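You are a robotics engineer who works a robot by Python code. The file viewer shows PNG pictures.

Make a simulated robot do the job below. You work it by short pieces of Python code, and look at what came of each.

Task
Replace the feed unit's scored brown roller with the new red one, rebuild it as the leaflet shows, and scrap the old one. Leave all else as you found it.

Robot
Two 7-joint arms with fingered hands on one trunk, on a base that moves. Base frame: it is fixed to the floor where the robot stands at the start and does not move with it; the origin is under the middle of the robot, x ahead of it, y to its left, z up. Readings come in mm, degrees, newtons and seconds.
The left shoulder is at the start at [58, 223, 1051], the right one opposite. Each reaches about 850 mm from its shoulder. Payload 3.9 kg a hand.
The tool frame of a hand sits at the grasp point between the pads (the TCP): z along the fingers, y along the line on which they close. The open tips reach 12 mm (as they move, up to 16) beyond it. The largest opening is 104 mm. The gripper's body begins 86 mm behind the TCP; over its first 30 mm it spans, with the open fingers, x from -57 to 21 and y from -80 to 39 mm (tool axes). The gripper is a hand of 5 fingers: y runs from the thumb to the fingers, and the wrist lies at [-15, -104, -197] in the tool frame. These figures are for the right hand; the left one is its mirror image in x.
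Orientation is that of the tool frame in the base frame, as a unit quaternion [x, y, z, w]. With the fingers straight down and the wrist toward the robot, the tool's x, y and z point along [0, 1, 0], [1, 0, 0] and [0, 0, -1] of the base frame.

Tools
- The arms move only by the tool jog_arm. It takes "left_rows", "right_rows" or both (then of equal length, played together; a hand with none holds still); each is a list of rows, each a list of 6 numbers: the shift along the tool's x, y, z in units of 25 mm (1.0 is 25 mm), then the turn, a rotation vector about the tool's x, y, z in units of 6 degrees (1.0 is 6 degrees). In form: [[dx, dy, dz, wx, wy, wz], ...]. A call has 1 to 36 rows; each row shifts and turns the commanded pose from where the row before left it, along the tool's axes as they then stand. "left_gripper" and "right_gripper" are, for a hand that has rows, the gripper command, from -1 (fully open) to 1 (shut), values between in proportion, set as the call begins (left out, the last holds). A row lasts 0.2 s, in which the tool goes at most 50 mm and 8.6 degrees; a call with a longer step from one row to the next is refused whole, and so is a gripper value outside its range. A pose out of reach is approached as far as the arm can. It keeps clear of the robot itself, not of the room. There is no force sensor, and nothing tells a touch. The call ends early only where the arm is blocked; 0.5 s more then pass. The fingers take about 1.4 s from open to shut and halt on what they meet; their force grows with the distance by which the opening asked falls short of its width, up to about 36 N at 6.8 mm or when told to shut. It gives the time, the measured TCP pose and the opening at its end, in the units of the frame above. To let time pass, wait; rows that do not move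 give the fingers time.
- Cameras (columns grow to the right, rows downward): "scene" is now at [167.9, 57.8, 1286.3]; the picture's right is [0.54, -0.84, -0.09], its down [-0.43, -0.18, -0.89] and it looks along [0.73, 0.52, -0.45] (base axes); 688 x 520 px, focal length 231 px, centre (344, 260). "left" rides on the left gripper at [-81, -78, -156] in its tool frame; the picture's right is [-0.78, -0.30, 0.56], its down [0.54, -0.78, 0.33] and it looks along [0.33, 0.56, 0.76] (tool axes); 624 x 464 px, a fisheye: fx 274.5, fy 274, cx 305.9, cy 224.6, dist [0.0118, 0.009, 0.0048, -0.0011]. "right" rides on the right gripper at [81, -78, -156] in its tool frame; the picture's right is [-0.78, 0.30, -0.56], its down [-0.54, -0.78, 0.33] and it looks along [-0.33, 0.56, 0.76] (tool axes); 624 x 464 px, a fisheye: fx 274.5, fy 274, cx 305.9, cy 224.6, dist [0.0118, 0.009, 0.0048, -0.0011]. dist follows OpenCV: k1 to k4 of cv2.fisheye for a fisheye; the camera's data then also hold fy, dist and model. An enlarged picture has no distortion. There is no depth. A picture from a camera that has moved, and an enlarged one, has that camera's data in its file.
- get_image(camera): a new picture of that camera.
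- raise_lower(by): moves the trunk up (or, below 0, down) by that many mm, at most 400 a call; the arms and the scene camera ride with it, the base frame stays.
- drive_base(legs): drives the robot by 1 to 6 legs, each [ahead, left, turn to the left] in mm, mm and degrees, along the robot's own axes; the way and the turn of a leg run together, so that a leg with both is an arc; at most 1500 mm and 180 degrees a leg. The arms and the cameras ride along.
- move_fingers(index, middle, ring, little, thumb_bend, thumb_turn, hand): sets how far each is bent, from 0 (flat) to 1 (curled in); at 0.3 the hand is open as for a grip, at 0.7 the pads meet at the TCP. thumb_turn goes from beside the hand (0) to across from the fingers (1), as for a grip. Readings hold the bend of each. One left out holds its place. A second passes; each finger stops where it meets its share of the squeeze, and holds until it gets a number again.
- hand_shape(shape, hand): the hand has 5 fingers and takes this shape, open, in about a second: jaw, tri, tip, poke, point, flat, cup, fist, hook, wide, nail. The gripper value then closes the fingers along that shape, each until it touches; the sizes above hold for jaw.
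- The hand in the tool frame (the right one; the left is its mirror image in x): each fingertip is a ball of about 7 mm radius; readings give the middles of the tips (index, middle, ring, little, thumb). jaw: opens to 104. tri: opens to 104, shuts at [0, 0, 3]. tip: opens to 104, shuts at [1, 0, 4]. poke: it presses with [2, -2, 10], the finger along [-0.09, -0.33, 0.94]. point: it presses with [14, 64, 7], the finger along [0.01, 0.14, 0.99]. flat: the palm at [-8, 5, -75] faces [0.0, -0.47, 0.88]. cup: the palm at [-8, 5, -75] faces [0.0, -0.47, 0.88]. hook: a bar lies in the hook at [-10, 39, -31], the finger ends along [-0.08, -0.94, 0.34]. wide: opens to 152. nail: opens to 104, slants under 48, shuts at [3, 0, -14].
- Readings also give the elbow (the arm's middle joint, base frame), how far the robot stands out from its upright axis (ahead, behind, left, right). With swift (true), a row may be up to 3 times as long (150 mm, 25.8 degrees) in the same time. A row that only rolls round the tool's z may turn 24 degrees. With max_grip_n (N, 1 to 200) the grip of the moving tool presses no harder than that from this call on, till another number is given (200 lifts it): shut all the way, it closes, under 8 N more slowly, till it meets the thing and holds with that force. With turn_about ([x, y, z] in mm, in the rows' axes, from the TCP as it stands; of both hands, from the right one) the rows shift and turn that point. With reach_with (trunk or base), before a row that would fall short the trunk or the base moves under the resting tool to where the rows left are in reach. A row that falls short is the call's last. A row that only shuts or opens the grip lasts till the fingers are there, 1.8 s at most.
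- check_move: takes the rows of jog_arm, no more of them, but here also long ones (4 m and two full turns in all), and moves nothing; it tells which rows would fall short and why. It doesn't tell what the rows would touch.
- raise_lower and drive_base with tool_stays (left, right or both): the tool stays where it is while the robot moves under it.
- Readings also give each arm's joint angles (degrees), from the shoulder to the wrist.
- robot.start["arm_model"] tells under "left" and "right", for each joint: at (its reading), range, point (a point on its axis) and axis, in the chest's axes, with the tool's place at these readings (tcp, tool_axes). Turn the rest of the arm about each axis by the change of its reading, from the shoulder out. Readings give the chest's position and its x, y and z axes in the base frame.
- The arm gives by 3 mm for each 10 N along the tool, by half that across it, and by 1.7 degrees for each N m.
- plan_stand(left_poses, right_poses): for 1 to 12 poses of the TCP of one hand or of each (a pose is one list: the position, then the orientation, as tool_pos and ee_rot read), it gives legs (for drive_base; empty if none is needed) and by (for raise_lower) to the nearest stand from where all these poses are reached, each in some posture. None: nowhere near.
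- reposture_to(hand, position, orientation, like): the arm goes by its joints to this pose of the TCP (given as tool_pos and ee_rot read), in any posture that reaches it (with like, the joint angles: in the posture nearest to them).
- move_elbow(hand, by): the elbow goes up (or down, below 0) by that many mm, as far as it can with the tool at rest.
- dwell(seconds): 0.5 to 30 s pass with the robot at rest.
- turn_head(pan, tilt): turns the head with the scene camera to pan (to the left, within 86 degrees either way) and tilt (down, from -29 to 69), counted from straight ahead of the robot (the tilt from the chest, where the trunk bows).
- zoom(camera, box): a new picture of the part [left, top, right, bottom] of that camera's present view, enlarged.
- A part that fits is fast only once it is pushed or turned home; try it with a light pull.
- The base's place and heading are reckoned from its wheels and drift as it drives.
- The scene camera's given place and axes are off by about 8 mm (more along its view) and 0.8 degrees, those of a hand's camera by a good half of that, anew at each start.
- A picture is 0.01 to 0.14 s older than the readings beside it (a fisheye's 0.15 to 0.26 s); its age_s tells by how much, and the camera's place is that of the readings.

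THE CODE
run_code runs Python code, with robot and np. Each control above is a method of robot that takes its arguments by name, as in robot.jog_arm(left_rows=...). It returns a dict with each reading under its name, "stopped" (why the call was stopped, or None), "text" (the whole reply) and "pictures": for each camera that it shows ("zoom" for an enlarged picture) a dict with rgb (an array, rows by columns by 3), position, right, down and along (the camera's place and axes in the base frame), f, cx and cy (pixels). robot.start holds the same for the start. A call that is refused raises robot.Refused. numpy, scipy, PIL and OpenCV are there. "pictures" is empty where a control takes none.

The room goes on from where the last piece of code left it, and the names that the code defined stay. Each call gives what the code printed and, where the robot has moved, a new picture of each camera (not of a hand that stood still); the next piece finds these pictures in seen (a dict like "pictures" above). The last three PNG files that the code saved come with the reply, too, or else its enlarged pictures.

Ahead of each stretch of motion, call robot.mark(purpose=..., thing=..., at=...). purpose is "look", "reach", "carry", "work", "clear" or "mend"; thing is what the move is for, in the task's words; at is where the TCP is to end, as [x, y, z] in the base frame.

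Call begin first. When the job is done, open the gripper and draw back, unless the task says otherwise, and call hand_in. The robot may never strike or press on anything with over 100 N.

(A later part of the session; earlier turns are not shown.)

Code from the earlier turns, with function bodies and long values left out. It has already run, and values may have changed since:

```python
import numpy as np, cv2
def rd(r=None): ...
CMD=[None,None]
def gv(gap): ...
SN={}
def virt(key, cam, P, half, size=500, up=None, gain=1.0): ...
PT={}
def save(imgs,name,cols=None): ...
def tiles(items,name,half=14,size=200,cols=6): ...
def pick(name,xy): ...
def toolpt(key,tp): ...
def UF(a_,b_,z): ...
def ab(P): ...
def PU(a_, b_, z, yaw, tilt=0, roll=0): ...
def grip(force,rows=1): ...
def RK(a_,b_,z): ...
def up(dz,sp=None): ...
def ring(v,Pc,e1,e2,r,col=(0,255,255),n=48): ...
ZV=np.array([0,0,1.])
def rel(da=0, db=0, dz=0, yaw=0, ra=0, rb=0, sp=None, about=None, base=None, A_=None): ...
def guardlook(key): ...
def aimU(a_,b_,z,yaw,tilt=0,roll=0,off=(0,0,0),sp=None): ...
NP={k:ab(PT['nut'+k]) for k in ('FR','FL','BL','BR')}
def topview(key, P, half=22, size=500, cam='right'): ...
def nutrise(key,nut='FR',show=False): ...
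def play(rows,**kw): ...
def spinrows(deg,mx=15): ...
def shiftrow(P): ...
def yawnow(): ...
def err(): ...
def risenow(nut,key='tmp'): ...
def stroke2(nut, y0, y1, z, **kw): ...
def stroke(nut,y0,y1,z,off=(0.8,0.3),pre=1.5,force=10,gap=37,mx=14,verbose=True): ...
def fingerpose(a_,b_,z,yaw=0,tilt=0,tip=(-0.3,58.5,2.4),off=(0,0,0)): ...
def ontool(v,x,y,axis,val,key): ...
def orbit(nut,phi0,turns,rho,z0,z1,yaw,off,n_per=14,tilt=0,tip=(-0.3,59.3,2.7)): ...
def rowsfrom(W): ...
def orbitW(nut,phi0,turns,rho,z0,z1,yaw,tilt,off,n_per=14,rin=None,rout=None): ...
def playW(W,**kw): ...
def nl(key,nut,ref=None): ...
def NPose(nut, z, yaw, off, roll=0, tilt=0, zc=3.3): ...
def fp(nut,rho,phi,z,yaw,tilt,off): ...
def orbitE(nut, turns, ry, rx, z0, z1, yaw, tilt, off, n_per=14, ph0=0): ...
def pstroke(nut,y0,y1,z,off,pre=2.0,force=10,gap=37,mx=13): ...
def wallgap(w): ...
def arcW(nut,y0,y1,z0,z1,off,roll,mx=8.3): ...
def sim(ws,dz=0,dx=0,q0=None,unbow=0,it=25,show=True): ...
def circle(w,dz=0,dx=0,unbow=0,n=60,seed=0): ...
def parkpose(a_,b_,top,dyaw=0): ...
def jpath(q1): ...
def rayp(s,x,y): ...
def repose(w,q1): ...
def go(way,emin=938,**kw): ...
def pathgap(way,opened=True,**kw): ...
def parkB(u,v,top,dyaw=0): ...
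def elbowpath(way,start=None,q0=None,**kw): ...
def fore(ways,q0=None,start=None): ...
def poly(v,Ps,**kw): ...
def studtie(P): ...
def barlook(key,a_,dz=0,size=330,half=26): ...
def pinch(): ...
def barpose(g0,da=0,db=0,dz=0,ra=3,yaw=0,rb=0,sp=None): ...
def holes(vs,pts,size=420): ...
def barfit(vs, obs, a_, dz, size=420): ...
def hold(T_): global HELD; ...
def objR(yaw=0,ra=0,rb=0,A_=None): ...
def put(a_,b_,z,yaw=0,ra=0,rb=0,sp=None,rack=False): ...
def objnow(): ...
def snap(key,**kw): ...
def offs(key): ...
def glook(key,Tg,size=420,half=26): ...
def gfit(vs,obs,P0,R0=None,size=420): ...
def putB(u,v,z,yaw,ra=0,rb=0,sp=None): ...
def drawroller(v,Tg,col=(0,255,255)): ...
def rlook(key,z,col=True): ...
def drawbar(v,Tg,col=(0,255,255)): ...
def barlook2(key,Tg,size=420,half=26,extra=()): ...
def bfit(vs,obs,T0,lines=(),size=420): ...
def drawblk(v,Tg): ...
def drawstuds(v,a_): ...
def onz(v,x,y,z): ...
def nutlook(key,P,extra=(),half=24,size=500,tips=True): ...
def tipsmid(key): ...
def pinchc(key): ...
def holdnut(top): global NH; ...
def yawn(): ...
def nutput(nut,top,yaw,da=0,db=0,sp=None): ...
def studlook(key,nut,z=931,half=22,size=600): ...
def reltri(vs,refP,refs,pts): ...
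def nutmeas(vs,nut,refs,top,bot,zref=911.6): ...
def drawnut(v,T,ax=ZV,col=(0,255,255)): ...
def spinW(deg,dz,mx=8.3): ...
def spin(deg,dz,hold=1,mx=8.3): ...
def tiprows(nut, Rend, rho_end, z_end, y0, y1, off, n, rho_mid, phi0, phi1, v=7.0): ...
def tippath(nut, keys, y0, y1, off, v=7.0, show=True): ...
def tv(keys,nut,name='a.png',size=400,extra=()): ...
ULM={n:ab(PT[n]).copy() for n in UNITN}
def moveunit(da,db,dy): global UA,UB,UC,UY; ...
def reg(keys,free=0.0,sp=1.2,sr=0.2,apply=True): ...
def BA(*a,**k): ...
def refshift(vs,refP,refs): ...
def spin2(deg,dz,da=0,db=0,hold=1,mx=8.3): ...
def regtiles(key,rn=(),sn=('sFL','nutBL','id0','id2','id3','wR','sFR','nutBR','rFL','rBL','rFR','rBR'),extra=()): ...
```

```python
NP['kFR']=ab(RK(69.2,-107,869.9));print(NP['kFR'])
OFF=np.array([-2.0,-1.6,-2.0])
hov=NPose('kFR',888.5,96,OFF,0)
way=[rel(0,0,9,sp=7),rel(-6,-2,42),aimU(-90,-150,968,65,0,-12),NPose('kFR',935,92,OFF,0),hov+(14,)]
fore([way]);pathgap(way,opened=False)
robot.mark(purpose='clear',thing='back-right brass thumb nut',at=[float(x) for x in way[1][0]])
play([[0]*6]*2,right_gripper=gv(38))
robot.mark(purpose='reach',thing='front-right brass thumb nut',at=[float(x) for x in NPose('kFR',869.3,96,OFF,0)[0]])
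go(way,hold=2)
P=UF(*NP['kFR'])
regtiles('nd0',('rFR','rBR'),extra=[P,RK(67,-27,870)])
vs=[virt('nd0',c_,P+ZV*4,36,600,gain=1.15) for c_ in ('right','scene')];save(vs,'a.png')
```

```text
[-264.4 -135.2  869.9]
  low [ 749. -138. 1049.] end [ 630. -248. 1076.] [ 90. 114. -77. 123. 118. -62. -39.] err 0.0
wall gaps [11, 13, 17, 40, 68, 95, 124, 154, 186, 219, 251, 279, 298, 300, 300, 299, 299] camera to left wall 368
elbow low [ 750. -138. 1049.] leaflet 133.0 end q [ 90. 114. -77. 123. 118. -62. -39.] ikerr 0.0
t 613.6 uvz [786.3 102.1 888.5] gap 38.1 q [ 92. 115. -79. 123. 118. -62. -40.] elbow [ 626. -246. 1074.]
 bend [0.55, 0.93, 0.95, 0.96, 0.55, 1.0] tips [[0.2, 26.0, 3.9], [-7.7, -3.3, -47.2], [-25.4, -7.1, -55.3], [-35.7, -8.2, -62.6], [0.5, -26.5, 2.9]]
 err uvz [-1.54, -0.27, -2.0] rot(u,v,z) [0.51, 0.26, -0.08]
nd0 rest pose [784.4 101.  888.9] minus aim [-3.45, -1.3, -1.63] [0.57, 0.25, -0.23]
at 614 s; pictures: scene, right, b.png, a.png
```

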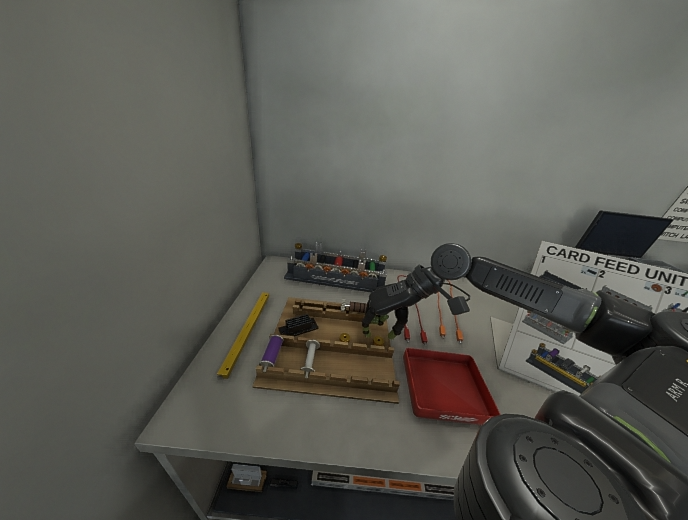

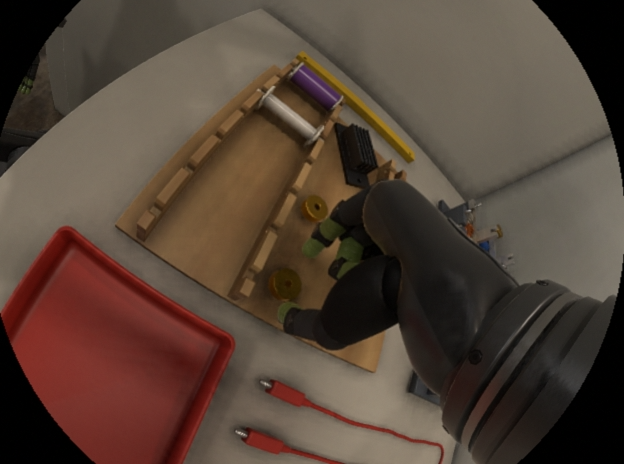

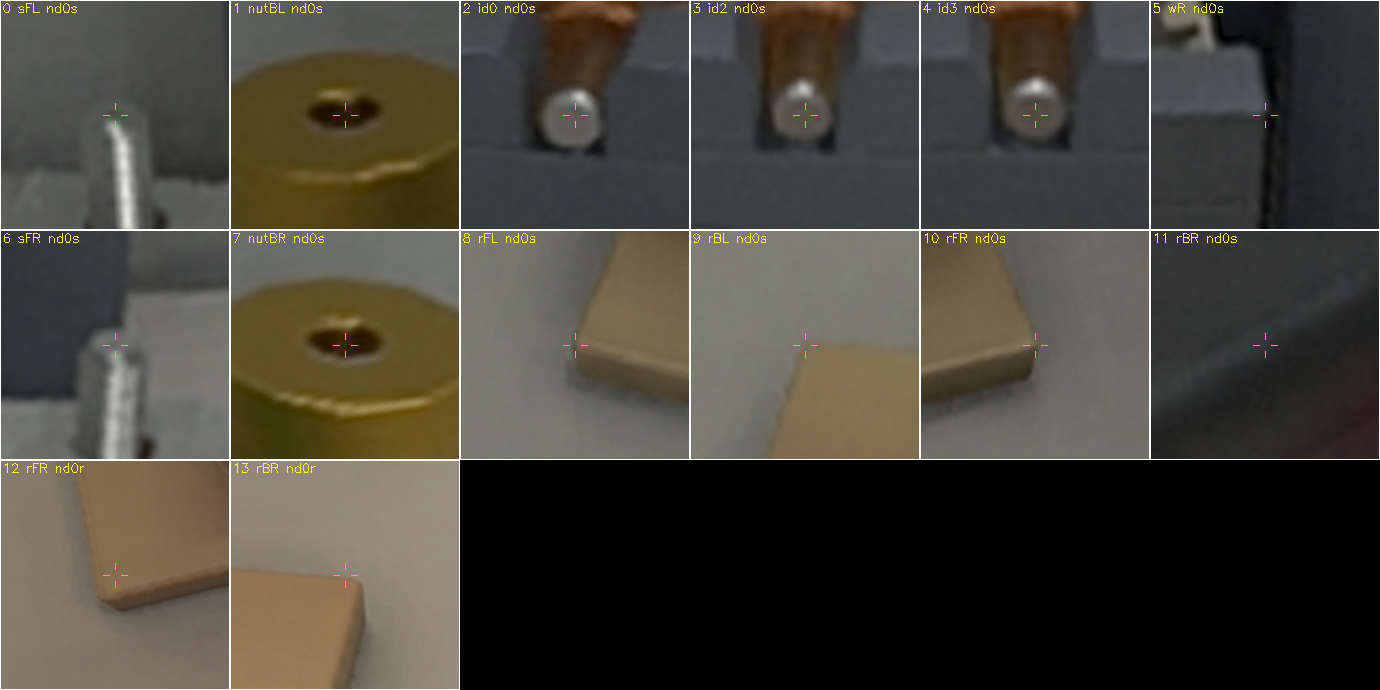

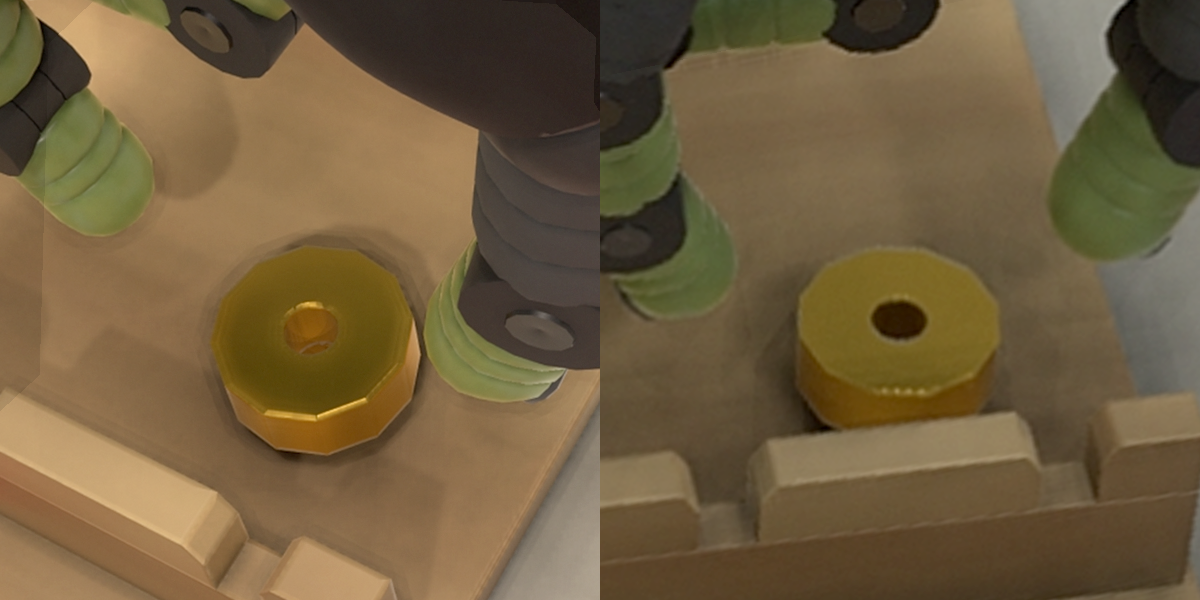

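```python
pick('b.png',[(115,110),(343,111),(571,121),(802,114),(1034,110),(1264,112),(111,339),(345,341),(575,341),(806,342),(1035,342),(103,597),(360,582)])
reg('nd0',free=0.7);d,_=offs('nd0')
n1,n2=onz(vs[0],311,328,869.9),onz(vs[1],300,319,869.9);print(n1,n2,tipsmid('nd0'),pinchc('nd0'))
nt=(n1+n2)/2;dl=nt+[0,0,-3.8]-pinchc('nd0');print(dl)
assert abs(dl[0])<5 and abs(dl[1])<5 and -25<dl[2]<-12
dl[:2]*=1.2
go([rel(dl[0],dl[1],dl[2]*0.4,sp=7),rel(dl[0],dl[1],dl[2],sp=7)],quiet=True)
grip(10);print(err())
holdnut(nt)
robot.mark(purpose='carry',thing='front-right brass thumb nut',at=[float(x) for x in nutput('FR',929,96)[0]])
go([up(14,7),up(48),nutput('FR',955,96,-160,6),nutput('FR',955,96,-4,0,sp=16),nutput('FR',943,96,0,0,sp=6)],hold=2)
vs=studlook('nd1','FR',927)
```

```text
cost 4.6 unit [-0.17, 0.16, 0.03] worst [('id0', 'nd0', 's', 0.76), ('sFR', 'nd0', 's', 0.29), ('sFL', 'nd0', 's', 0.28)] {('nd0', 'right'): [0.57, 2.01, -0.45, 0.03, 0.01, -0.04], ('nd0', 'scene'): [0.02, -0.09, -0.17, 0.0, 0.02, -0.0]}
unit now vs first 4.34 0.38 -1.3
nd0 true [-264.5 -133.4  888.4] true-aim [-2.18, 0.19, -2.08] rot [0.58, 0.29, -0.27]
[-264.2 -135.2  869.9] [-264.2 -135.5  869.9] [-264.8 -133.7  885. ] [-264.8 -133.4  885.1]
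[  0.6  -1.9 -19. ]
t 616.3 uvz [784.8  99.7 869.1] gap 19.0 q [ 92. 116. -82. 123. 117. -60. -41.] elbow [ 625. -246. 1069.]
 bend [0.63, 0.97, 0.99, 1.0, 0.62, 1.0] tips [[0.8, 15.3, 3.5], [-7.8, -2.9, -52.8], [-25.3, -7.0, -61.7], [-36.1, -7.2, -67.6], [-0.5, -18.2, 3.0]]
[-3.6 -0.5 -2.4]
elbow low [ 758. -124. 1054.] leaflet 134.0 end q [ 95.  82. -65.  58. 112. -92. -63.] ikerr 0.0
t 620.7 uvz [1011.3   74.7  941.2] gap 19.0 q [ 93.  84. -62.  59. 113. -92. -63.] elbow [ 755. -124. 1051.]
 bend [0.63, 1.0, 1.0, 1.0, 0.62, 1.0] tips [[0.8, 15.3, 3.5], [-9.3, -2.0, -57.6], [-25.3, -4.3, -66.2], [-36.8, -5.0, -70.1], [0.6, -18.8, 3.6]]
 err uvz [-2.39, -0.08, -3.38] rot(u,v,z) [0.51, 0.26, -0.11]
nd1 rest pose [1011.6   74.3  941.4] minus aim [-2.11, -0.56, -3.14] [0.57, 0.34, -0.33]
at 621 s; pictures: scene, right, a.png
```

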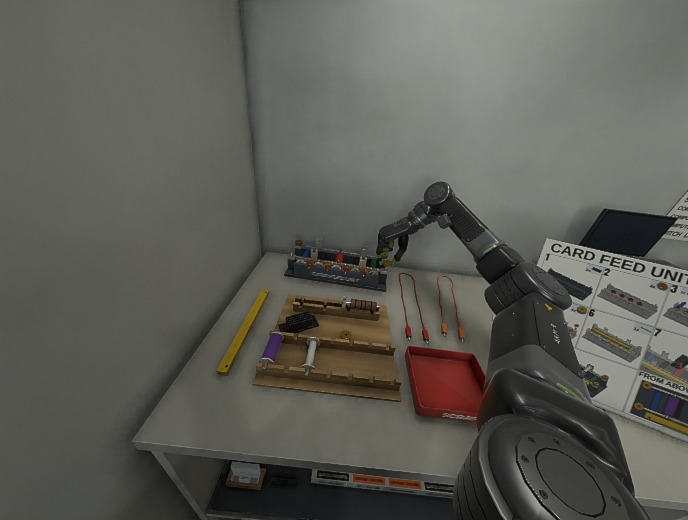

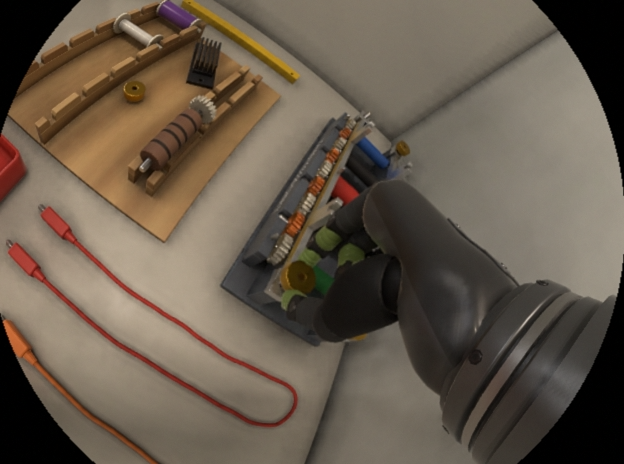

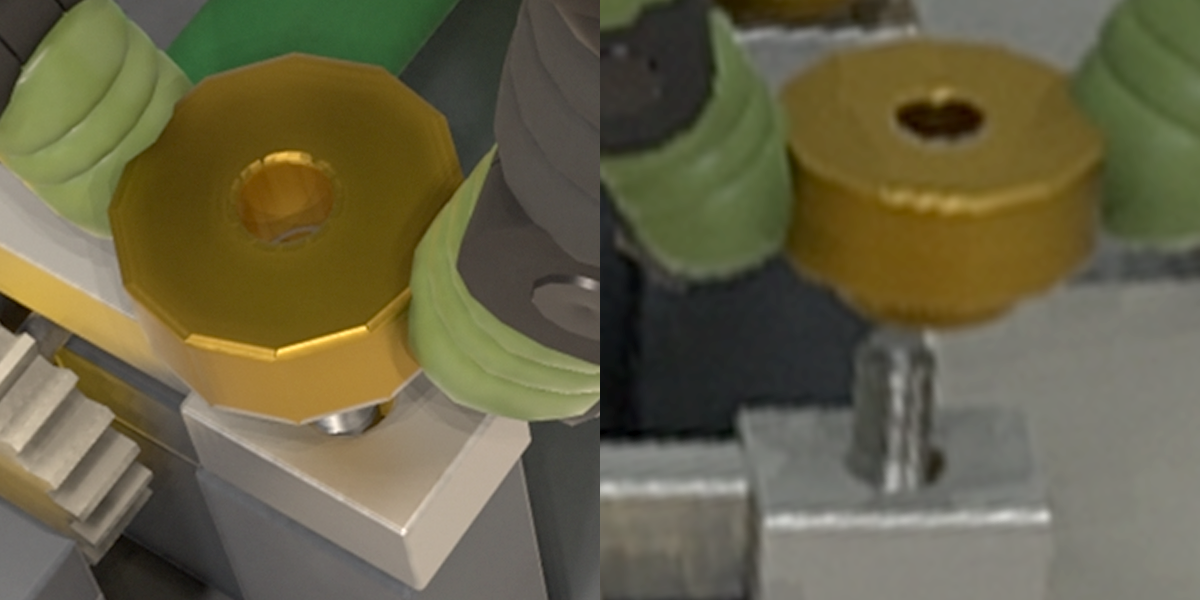

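```python
refs=[(341,404),(290,468)]
t,b_=nutmeas(vs,'FR',refs,[(286,199),(340,117)],[(320,315),(329,290)])
v2=refshift(vs,UF(*NP['FR'][:2],911.6),refs)
for v in v2:
    drawnut(v,UF(*t))
    for z in (911.6,922):ring(v,UF(*NP['FR'][:2],z),UA,UB,3,(255,0,0))
save(v2,'a.png')
```

```text
top [ -0.5  -1.5 941.8] 0.44 bottom [ -0.6  -1.7 927.2] 0.31
at 621 s; pictures: a.png
```

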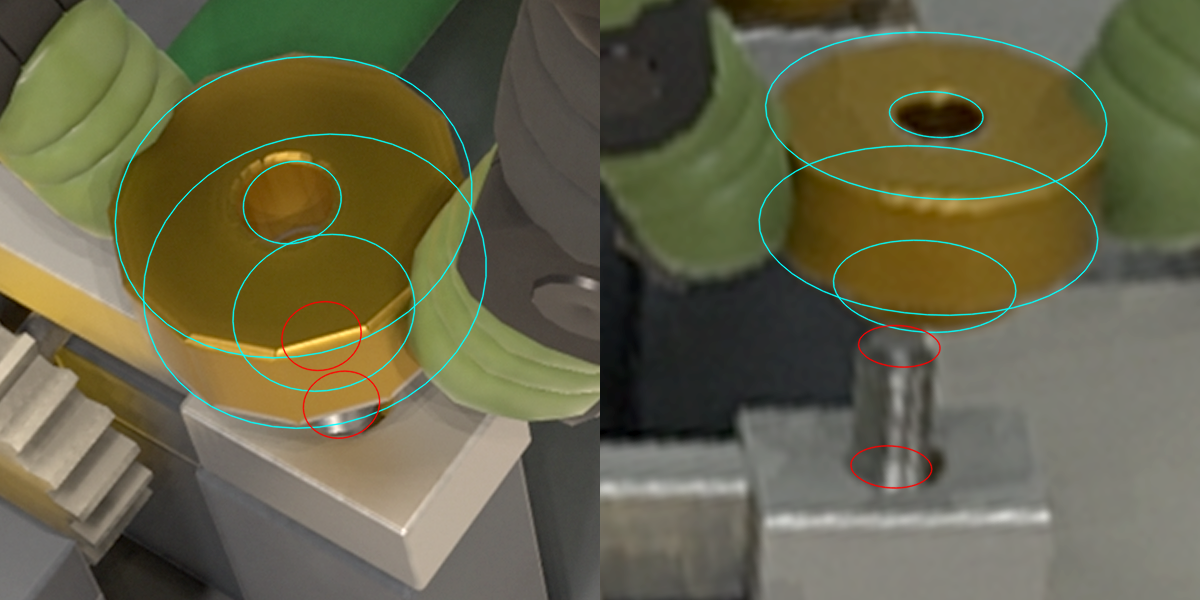

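```python
holdnut(np.array([NP['FR'][0]-0.9,NP['FR'][1]-1.9,942.3]))
go([nutput('FR',938.8,96,0.1,0.3,sp=1.5),nutput('FR',928.8,96,0,0.1,sp=3)],step=3,hold=2);print(err())
vs=studlook('nd2','FR',921)
```

```text
elbow low [ 758. -125. 1048.] leaflet 130.0 end q [ 92.  83. -63.  59. 113. -91. -63.] ikerr 0.0
t 622.6 uvz [1013.1   75.7  928.5] gap 18.8 q [ 91.  84. -63.  60. 114. -90. -64.] elbow [ 755. -126. 1050.]
 bend [0.63, 1.0, 1.0, 1.0, 0.62, 1.0] tips [[0.8, 15.3, 3.5], [-9.3, -2.0, -57.6], [-25.3, -4.3, -66.2], [-36.8, -5.0, -70.1], [-0.1, -17.4, 3.7]]
 err uvz [-1.61, -1.03, -2.58] rot(u,v,z) [0.62, 0.24, -0.11]
[-1.5 -1.1 -2.6]
nd2 rest pose [1013.1   75.7  926.8] minus aim [-1.64, -1.07, -4.31] [0.55, 0.3, -0.35]
at 623 s; pictures: scene, right, a.png
```

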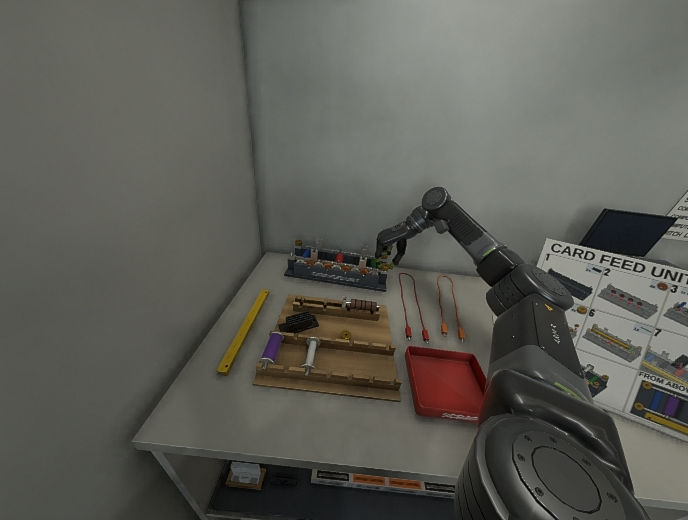

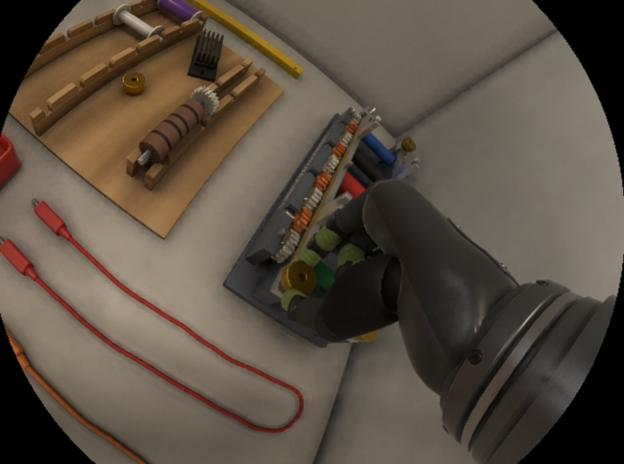

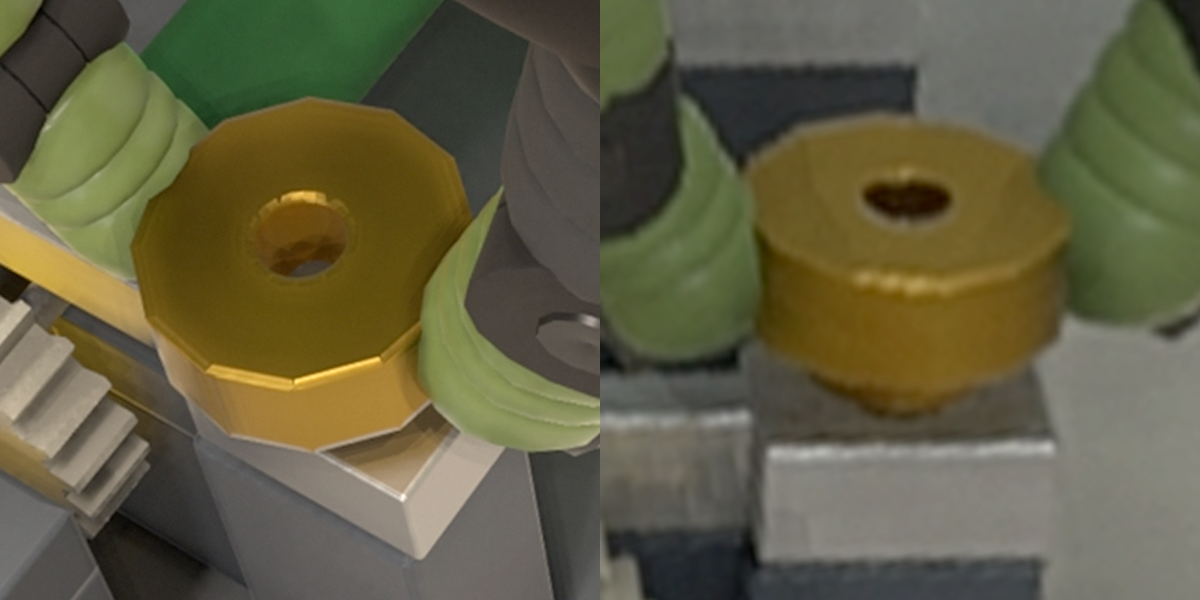

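```python
robot.mark(purpose='work',thing='front-right brass thumb nut',at=[float(x) for x in CMD[0]])
spin2(-68,-1.4,0,-0.5)
snap('nd3',rbox=None,sbox=None,rP=[UF(*NP['FR'][:2],919)],sP=[UF(*NP['FR'][:2],915)])
OF2=np.array([-1.5,-0.3,-2.2]);YO=28
W=tiprows('FR',PU(0,0,0,YO,6)[1],16,925.0,15,54,OF2,7,22,yawn(),YO)
playW(W+[fp('FR',14,YO,925.0,YO,6,OF2)],right_gripper=gv(97));rd()
W=orbitE('FR',-4,13.9,11.6,925.0,923.2,YO,6,OF2)
playW(W+[W[-1]]);rd();print(err())
regtiles('nd4',('nutBR','id3','wR','rBR'),extra=[UF(*NP['FR'][:2],919)],sn=('sFL','nutBL','id0','id3','wR','nutBR','rFL','rBR'))
save([virt(k,c_,UF(*NP['FR'][:2],919),20,400,gain=1.3) for c_ in ('scene','right') for k in ('n0','nd3','nd4')],'a.png',3)
```

```text
wall 65.6
t 625.0 uvz [1012.7   74.5  926.4] gap 18.8 q [ 85.  98. -63.  95.  79. -67.  25.] elbow [ 709. -184. 1060.]
 bend [0.64, 1.0, 1.0, 1.0, 0.62, 1.0] tips [[0.8, 15.3, 3.5], [-9.3, -2.0, -57.6], [-25.3, -4.3, -66.2], [-36.8, -5.0, -70.1], [-0.1, -17.4, 3.7]]
[-2.7 -1.1 -3.3] rot [0.7 0.1 0.2]
nd3 rest pose [1013.7   74.8  926.1] minus aim [-1.77, -0.56, -3.56] [0.71, 0.04, -0.02]
wall [82, 86, 91, 95, 98, 102, 105] thumb [[-68.0, -161.0, 930.0], [-92.0, -174.0, 935.0], [-114.0, -186.0, 939.0]]
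t 627.0 uvz [975.9  59.4 933.5] gap 96.2 q [ 85. 100. -60.  98.  82. -76.  25.] elbow [ 698. -193. 1068.]
 bend [0.31, 0.93, 0.95, 0.96, 0.35, 0.98] tips [[-0.1, 57.0, 2.8], [-8.2, -4.5, -47.2], [-25.0, -6.9, -56.2], [-36.9, -8.7, -62.4], [-0.3, -56.4, 3.1]]
t 639.6 uvz [977.1  60.1 932.3] gap 94.4 q [ 86. 100. -62.  98.  82. -75.  25.] elbow [ 698. -194. 1065.]
 bend [0.32, 0.93, 0.95, 0.96, 0.35, 0.97] tips [[0.2, 55.9, 2.9], [-8.2, -4.5, -47.2], [-25.0, -6.9, -56.2], [-36.9, -8.7, -62.4], [0.2, -55.7, 2.1]]
[ 0.3  0.6 -2.7]
nd4 rest pose [977.3  60.3 932.5] minus aim [0.51, 0.76, -2.57] [0.59, 0.15, 0.02]
at 640 s; pictures: scene, right, b.png, a.png
```

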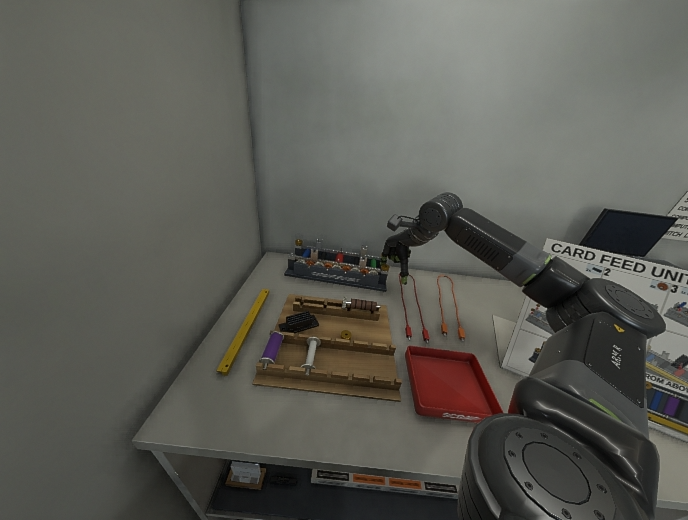

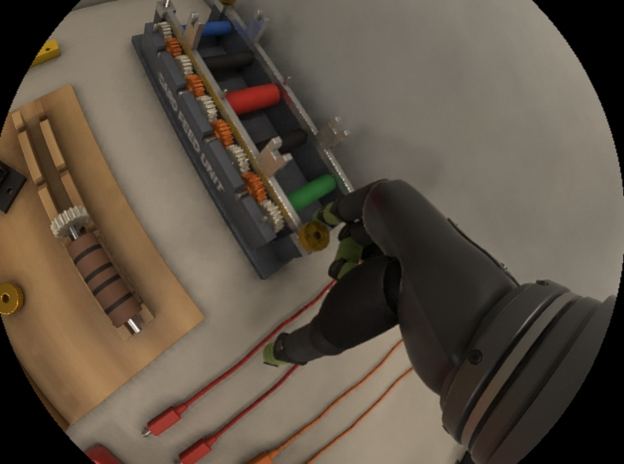

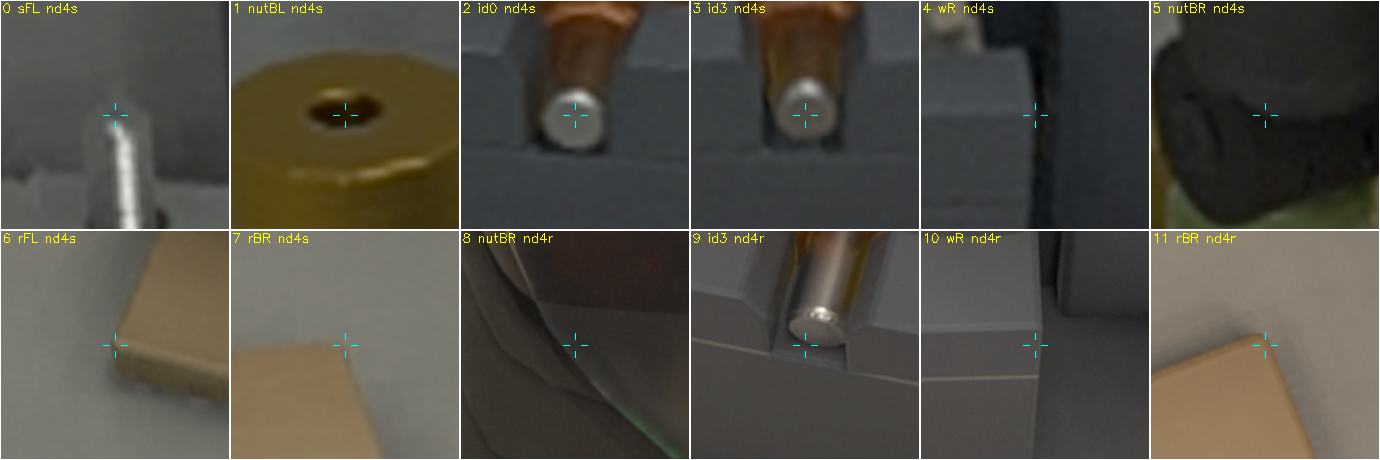

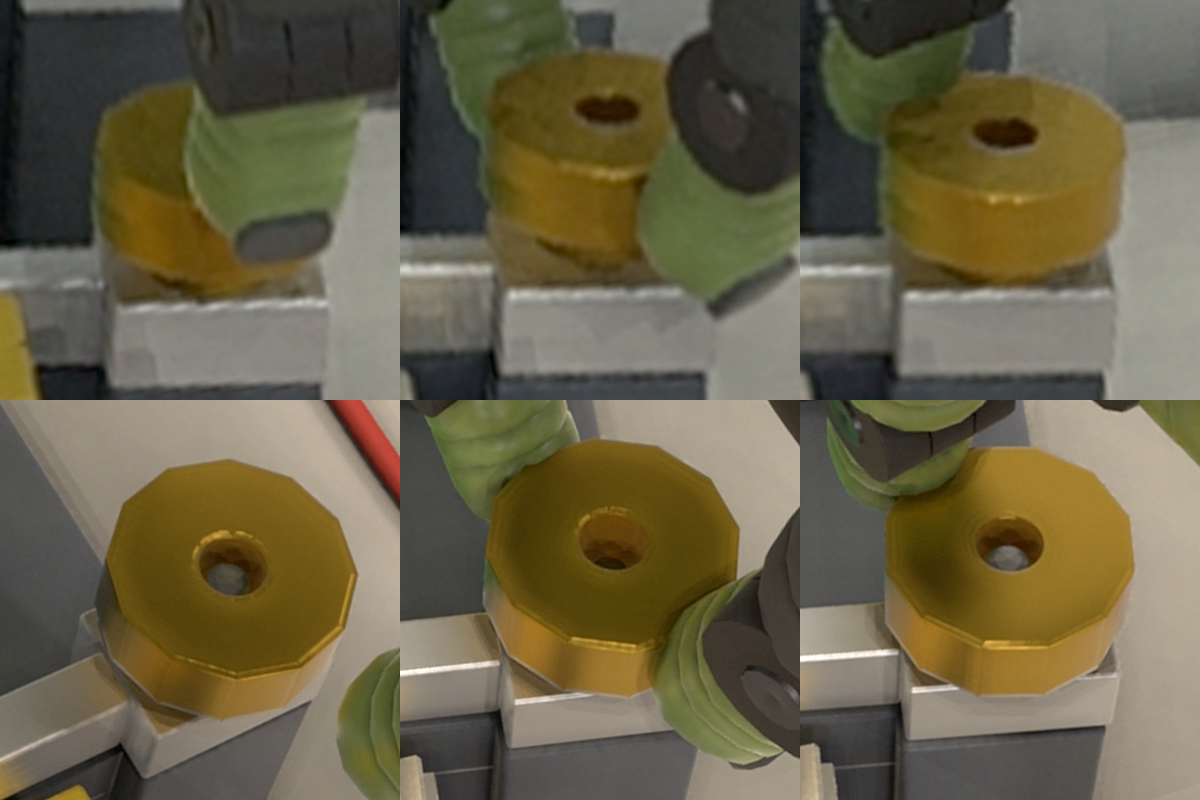

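```python
pick('b.png',[(115,110),(345,111),(574,121),(805,112),(1034,113),(114,342),(344,342),(817,328),(1041,328),(1263,335)]);reg('nd4');offs('nd4')
OF3=np.array([-0.8,0.5,-2.4])
playW([fp('FR',20,YO,923.0,YO,6,OF3),fp('FR',27,YO+3,923.0,YO+2,5,OF3)])
OFF=np.array([-2.4,0.0,-2.6])
W=tiprows('FR',PU(0,0,0,52,0,0)[1],26,922.0,54,26,OFF,6,27.5,YO+3,52)
W[-1]=NPose('FR',925.6,52,OFF,0)
R_=np.array(rowsfrom(W));print(np.linalg.norm(R_[:,:3],axis=1).max()*25,np.linalg.norm(R_[:,3:],axis=1).max()*6)
playW(W+[W[-1]]*2,right_gripper=gv(38));rd();print(err())
regtiles('nd5',('nutFR','id3','id2','wR','rBR'),sn=('sFL','nutBL','id0','id3','wR','rFL','rBR'))
save([virt('nd5',c_,UF(*NP['FR'][:2],919),30,500,gain=1.3) for c_ in ('scene','right')],'a.png',2)
```

```text
cost 5.1 unit [0.0, -0.0, 0.0] worst [('id0', 'nd4', 's', 0.74), ('sFL', 'nd4', 's', 0.21), ('rBR', 'nd4', 'r', 0.2)] {('nd4', 'right'): [-1.15, 0.25, -0.63, -0.07, -0.08, 0.33], ('nd4', 'scene'): [-0.04, -0.15, -0.05, -0.01, 0.0, 0.0]}
nd4 true [ -71.4 -161.5  931.8] true-aim [-0.56, 1.39, -3.19] rot [0.49, 0.14, 0.34]
wall [89, 81, 74, 68, 68, 69] thumb [[-77.0, -176.0, 933.0], [-52.0, -162.0, 929.0], [-51.0, -165.0, 925.0]]
8.210323545189086 4.594374572303436
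t 642.2 uvz [1012.6   73.5  924.8] gap 38.5 q [ 85.  97. -64.  86.  97. -65. -10.] elbow [ 711. -183. 1061.]
 bend [0.57, 0.93, 0.95, 0.96, 0.55, 1.0] tips [[-0.2, 24.4, 2.8], [-10.0, -3.6, -48.0], [-25.3, -6.5, -54.3], [-36.4, -7.9, -62.0], [0.1, -25.0, 3.4]]
[-0.7 -1.9 -3.4]
nd5 rest pose [1013.7   75.9  925.9] minus aim [0.23, 0.49, -2.33] [0.41, 0.03, -0.27]
at 642 s; pictures: scene, right, b.png, a.png
```

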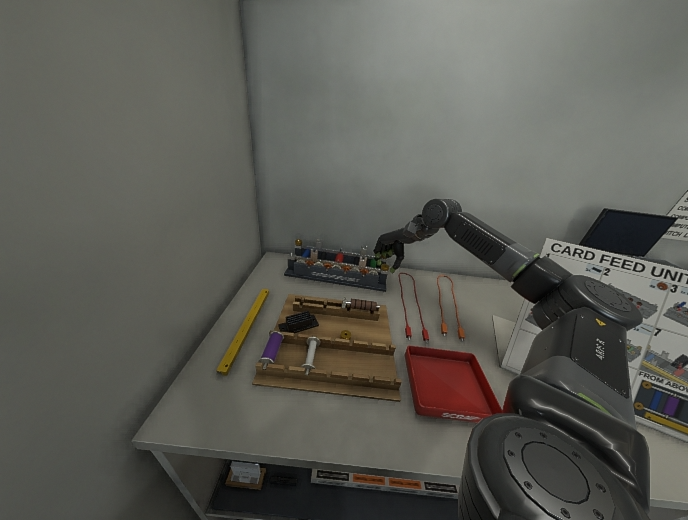

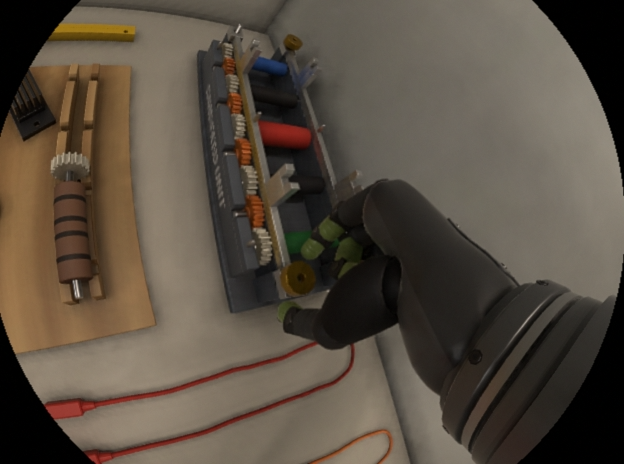

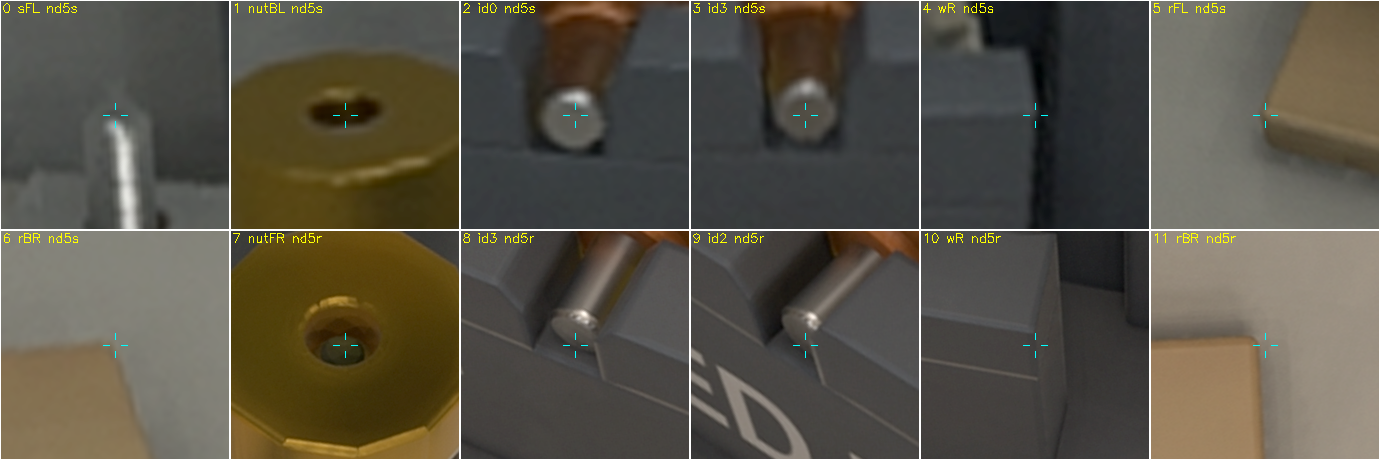

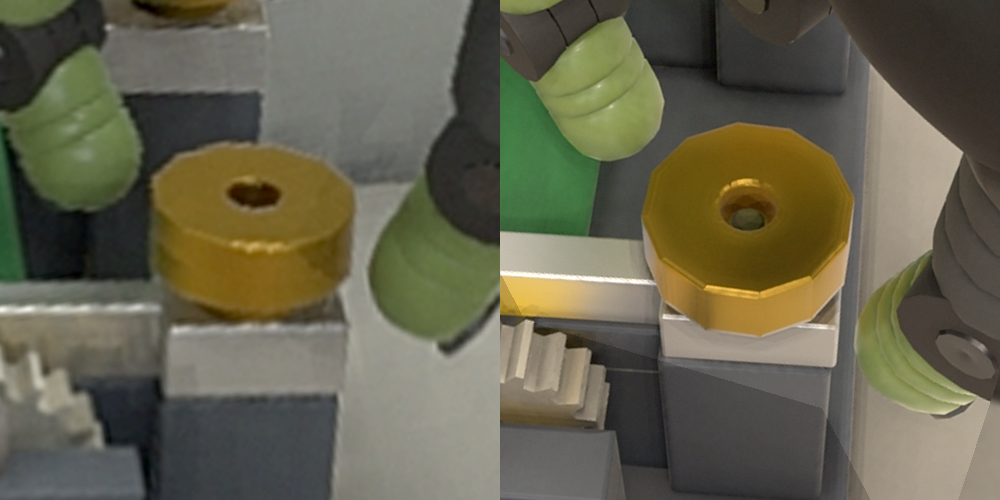

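```python
pick('b.png',[(115,110),(345,112),(573,121),(805,112),(1034,113),(1265,112),(114,342),(342,334),(574,327),(802,324),(1037,333),(1258,338)]);reg('nd5');offs('nd5')
dl=np.r_[NP['FR'][:2],922.4]-pinchc('nd5');print(dl)
assert np.abs(dl).max()<3.5
robot.mark(purpose='work',thing='front-right brass thumb nut',at=[float(x) for x in rel(*dl)[0]])
playW([rel(*dl)],right_gripper=gv(30));grip(18);print(err())
spin2(-21,0,mx=6.5)
snap('nd6',rbox=None,sbox=None,rP=[PT['nutFR']],sP=[PT['nutFR']])
tv(['nd5','nd6'],'FR',size=600)
```

```text
cost 7.6 unit [-0.0, -0.0, 0.0] worst [('id0', 'nd5', 's', 0.72), ('wR', 'nd5', 'r', 0.4), ('nutFR', 'nd5', 'r', 0.27)] {('nd5', 'right'): [-0.44, -0.28, -1.31, -0.27, -0.05, 0.09], ('nd5', 'scene'): [-0.07, -0.1, -0.05, -0.0, 0.01, -0.0]}
nd5 true [ -35.7 -144.1  924.6] true-aim [-0.31, 0.38, -3.64] rot [0.13, 0.1, -0.19]
[-1.8 -0.6  1.1]
t 644.7 uvz [1010.7   75.7  925.7] gap 17.2 q [ 85.  97. -64.  86.  98. -65. -10.] elbow [ 711. -183. 1064.]
 bend [0.62, 1.0, 1.0, 1.0, 0.64, 1.0] tips [[0.4, 16.7, 3.5], [-8.7, -3.7, -56.6], [-24.0, -6.8, -64.1], [-36.2, -6.8, -69.3], [1.8, -16.8, 3.1]]
[-0.9  0.7 -3.6]
wall 72.2
t 646.3 uvz [1009.8   76.7  925.7] gap 18.2 q [ 83.  98. -62.  95.  81. -66.  21.] elbow [ 707. -188. 1067.]
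 bend [0.63, 1.0, 1.0, 1.0, 0.63, 1.0] tips [[0.2, 15.9, 4.4], [-9.7, -2.2, -59.3], [-24.4, -4.8, -64.7], [-36.5, -6.7, -70.1], [3.7, -16.6, 3.6]]
[-1.9  1.6 -3.6] rot [0.4 0.3 0.4]
nd6 rest pose [1010.6   76.9  926.8] minus aim [-0.96, 1.97, -2.58] [0.36, 0.22, 0.1]
at 646 s; pictures: scene, right, a.png
```

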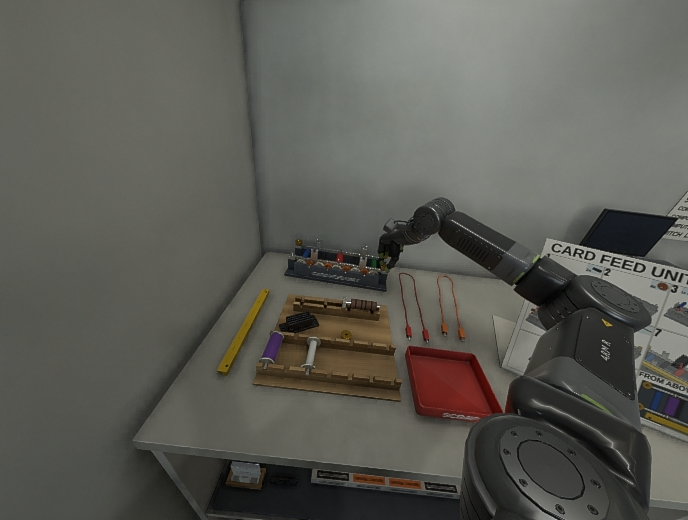

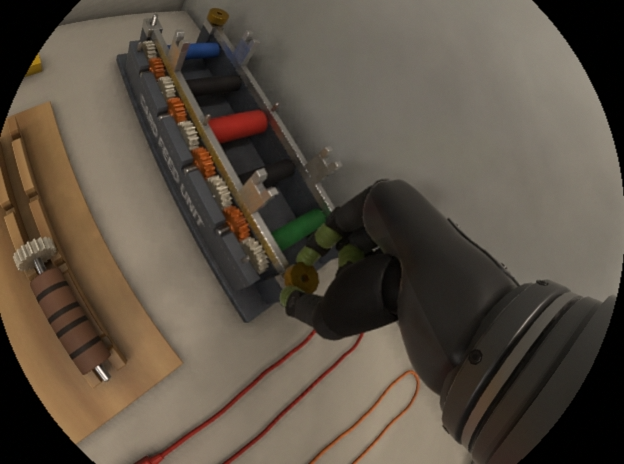

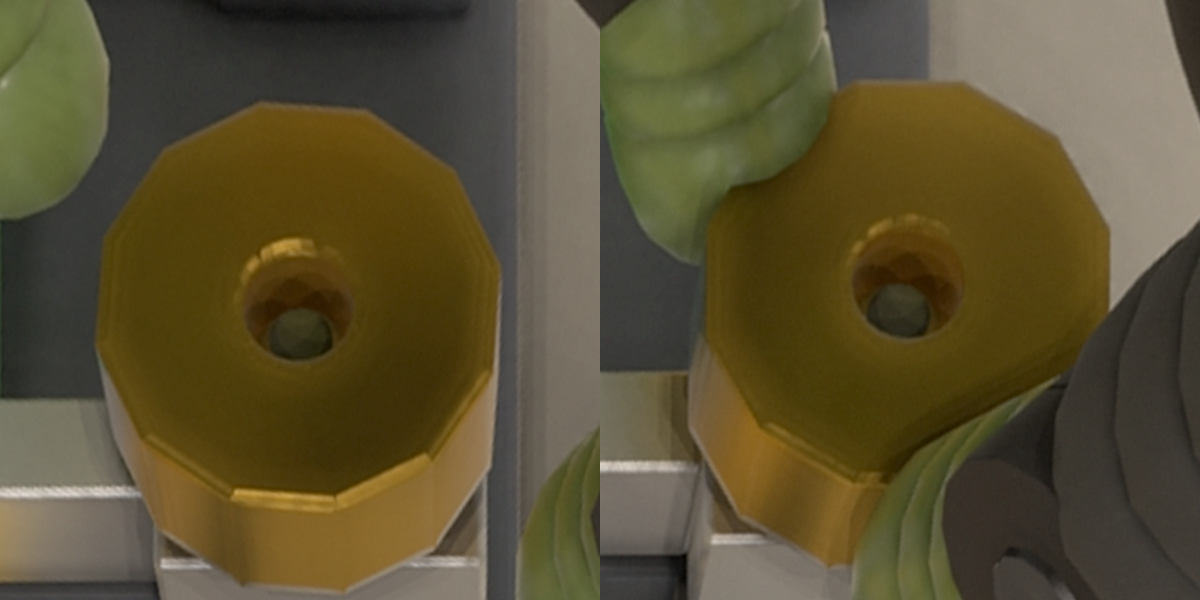

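```python
spin2(-20,0,mx=7.5)
snap('nd7',rbox=None,sbox=None,rP=[PT['nutFR']],sP=[PT['nutFR']])
tv(['nd6','nd7'],'FR',size=600)
```

```text
wall 81.9
t 647.5 uvz [1010.3   76.9  925.8] gap 18.4 q [ 81.  96. -59.  99.  67. -75.  47.] elbow [ 717. -178. 1063.]
 bend [0.63, 1.0, 1.0, 1.0, 0.63, 1.0] tips [[0.8, 15.1, 4.3], [-9.7, -2.2, -59.3], [-24.4, -4.8, -64.7], [-36.5, -6.7, -70.1], [2.2, -15.7, 2.5]]
[-1.3  2.  -3.5] rot [ 0.5 -0.   0.3]
nd7 rest pose [1010.1   77.3  926.9] minus aim [-1.36, 2.53, -2.48] [0.55, -0.15, 0.16]
at 648 s; pictures: scene, right, a.png
```

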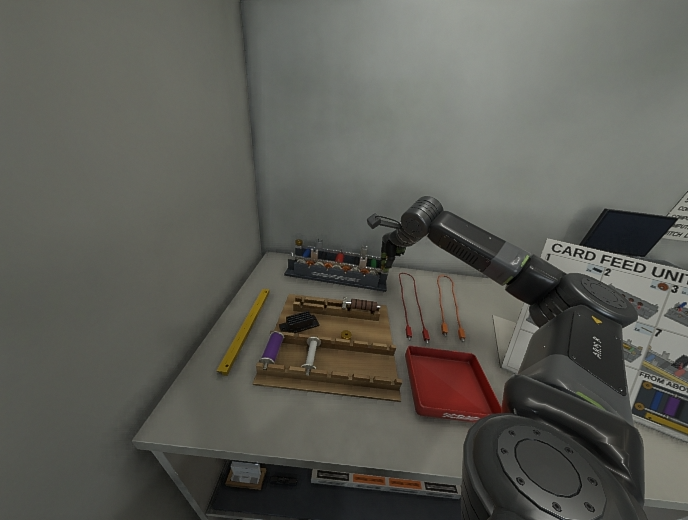

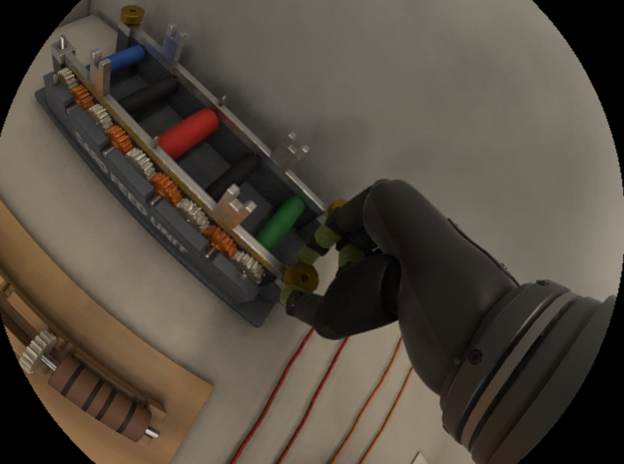

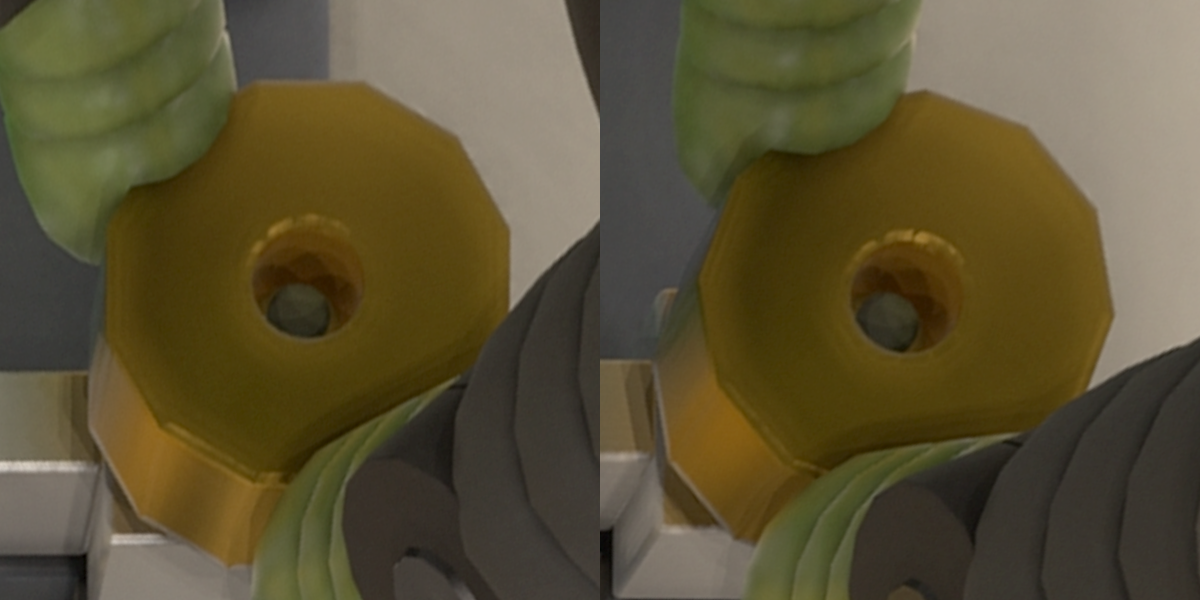

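```python
spin2(-24,0,mx=8.3)
snap('nd8',rbox=None,sbox=None,rP=[PT['nutFR']],sP=[PT['nutFR']])
tv(['nd7','nd8'],'FR',size=600);print(yawn())
```

```text
wall 82.1
t 648.7 uvz [1011.5   77.   926.1] gap 18.6 q [ 81.  89. -57.  99.  57. -92.  71.] elbow [ 741. -149. 1052.]
 bend [0.63, 1.0, 1.0, 1.0, 0.63, 1.0] tips [[0.8, 15.1, 4.3], [-9.7, -2.2, -59.3], [-24.4, -4.8, -64.7], [-36.5, -6.7, -70.1], [2.2, -15.7, 2.5]]
[-0.   2.4 -3.2] rot [0.6 0.1 0.5]
nd8 rest pose [1012.6   77.4  925.8] minus aim [1.24, 2.75, -3.58] [0.53, 0.02, 0.36]
-13.000000000000062
at 649 s; pictures: scene, right, a.png
```

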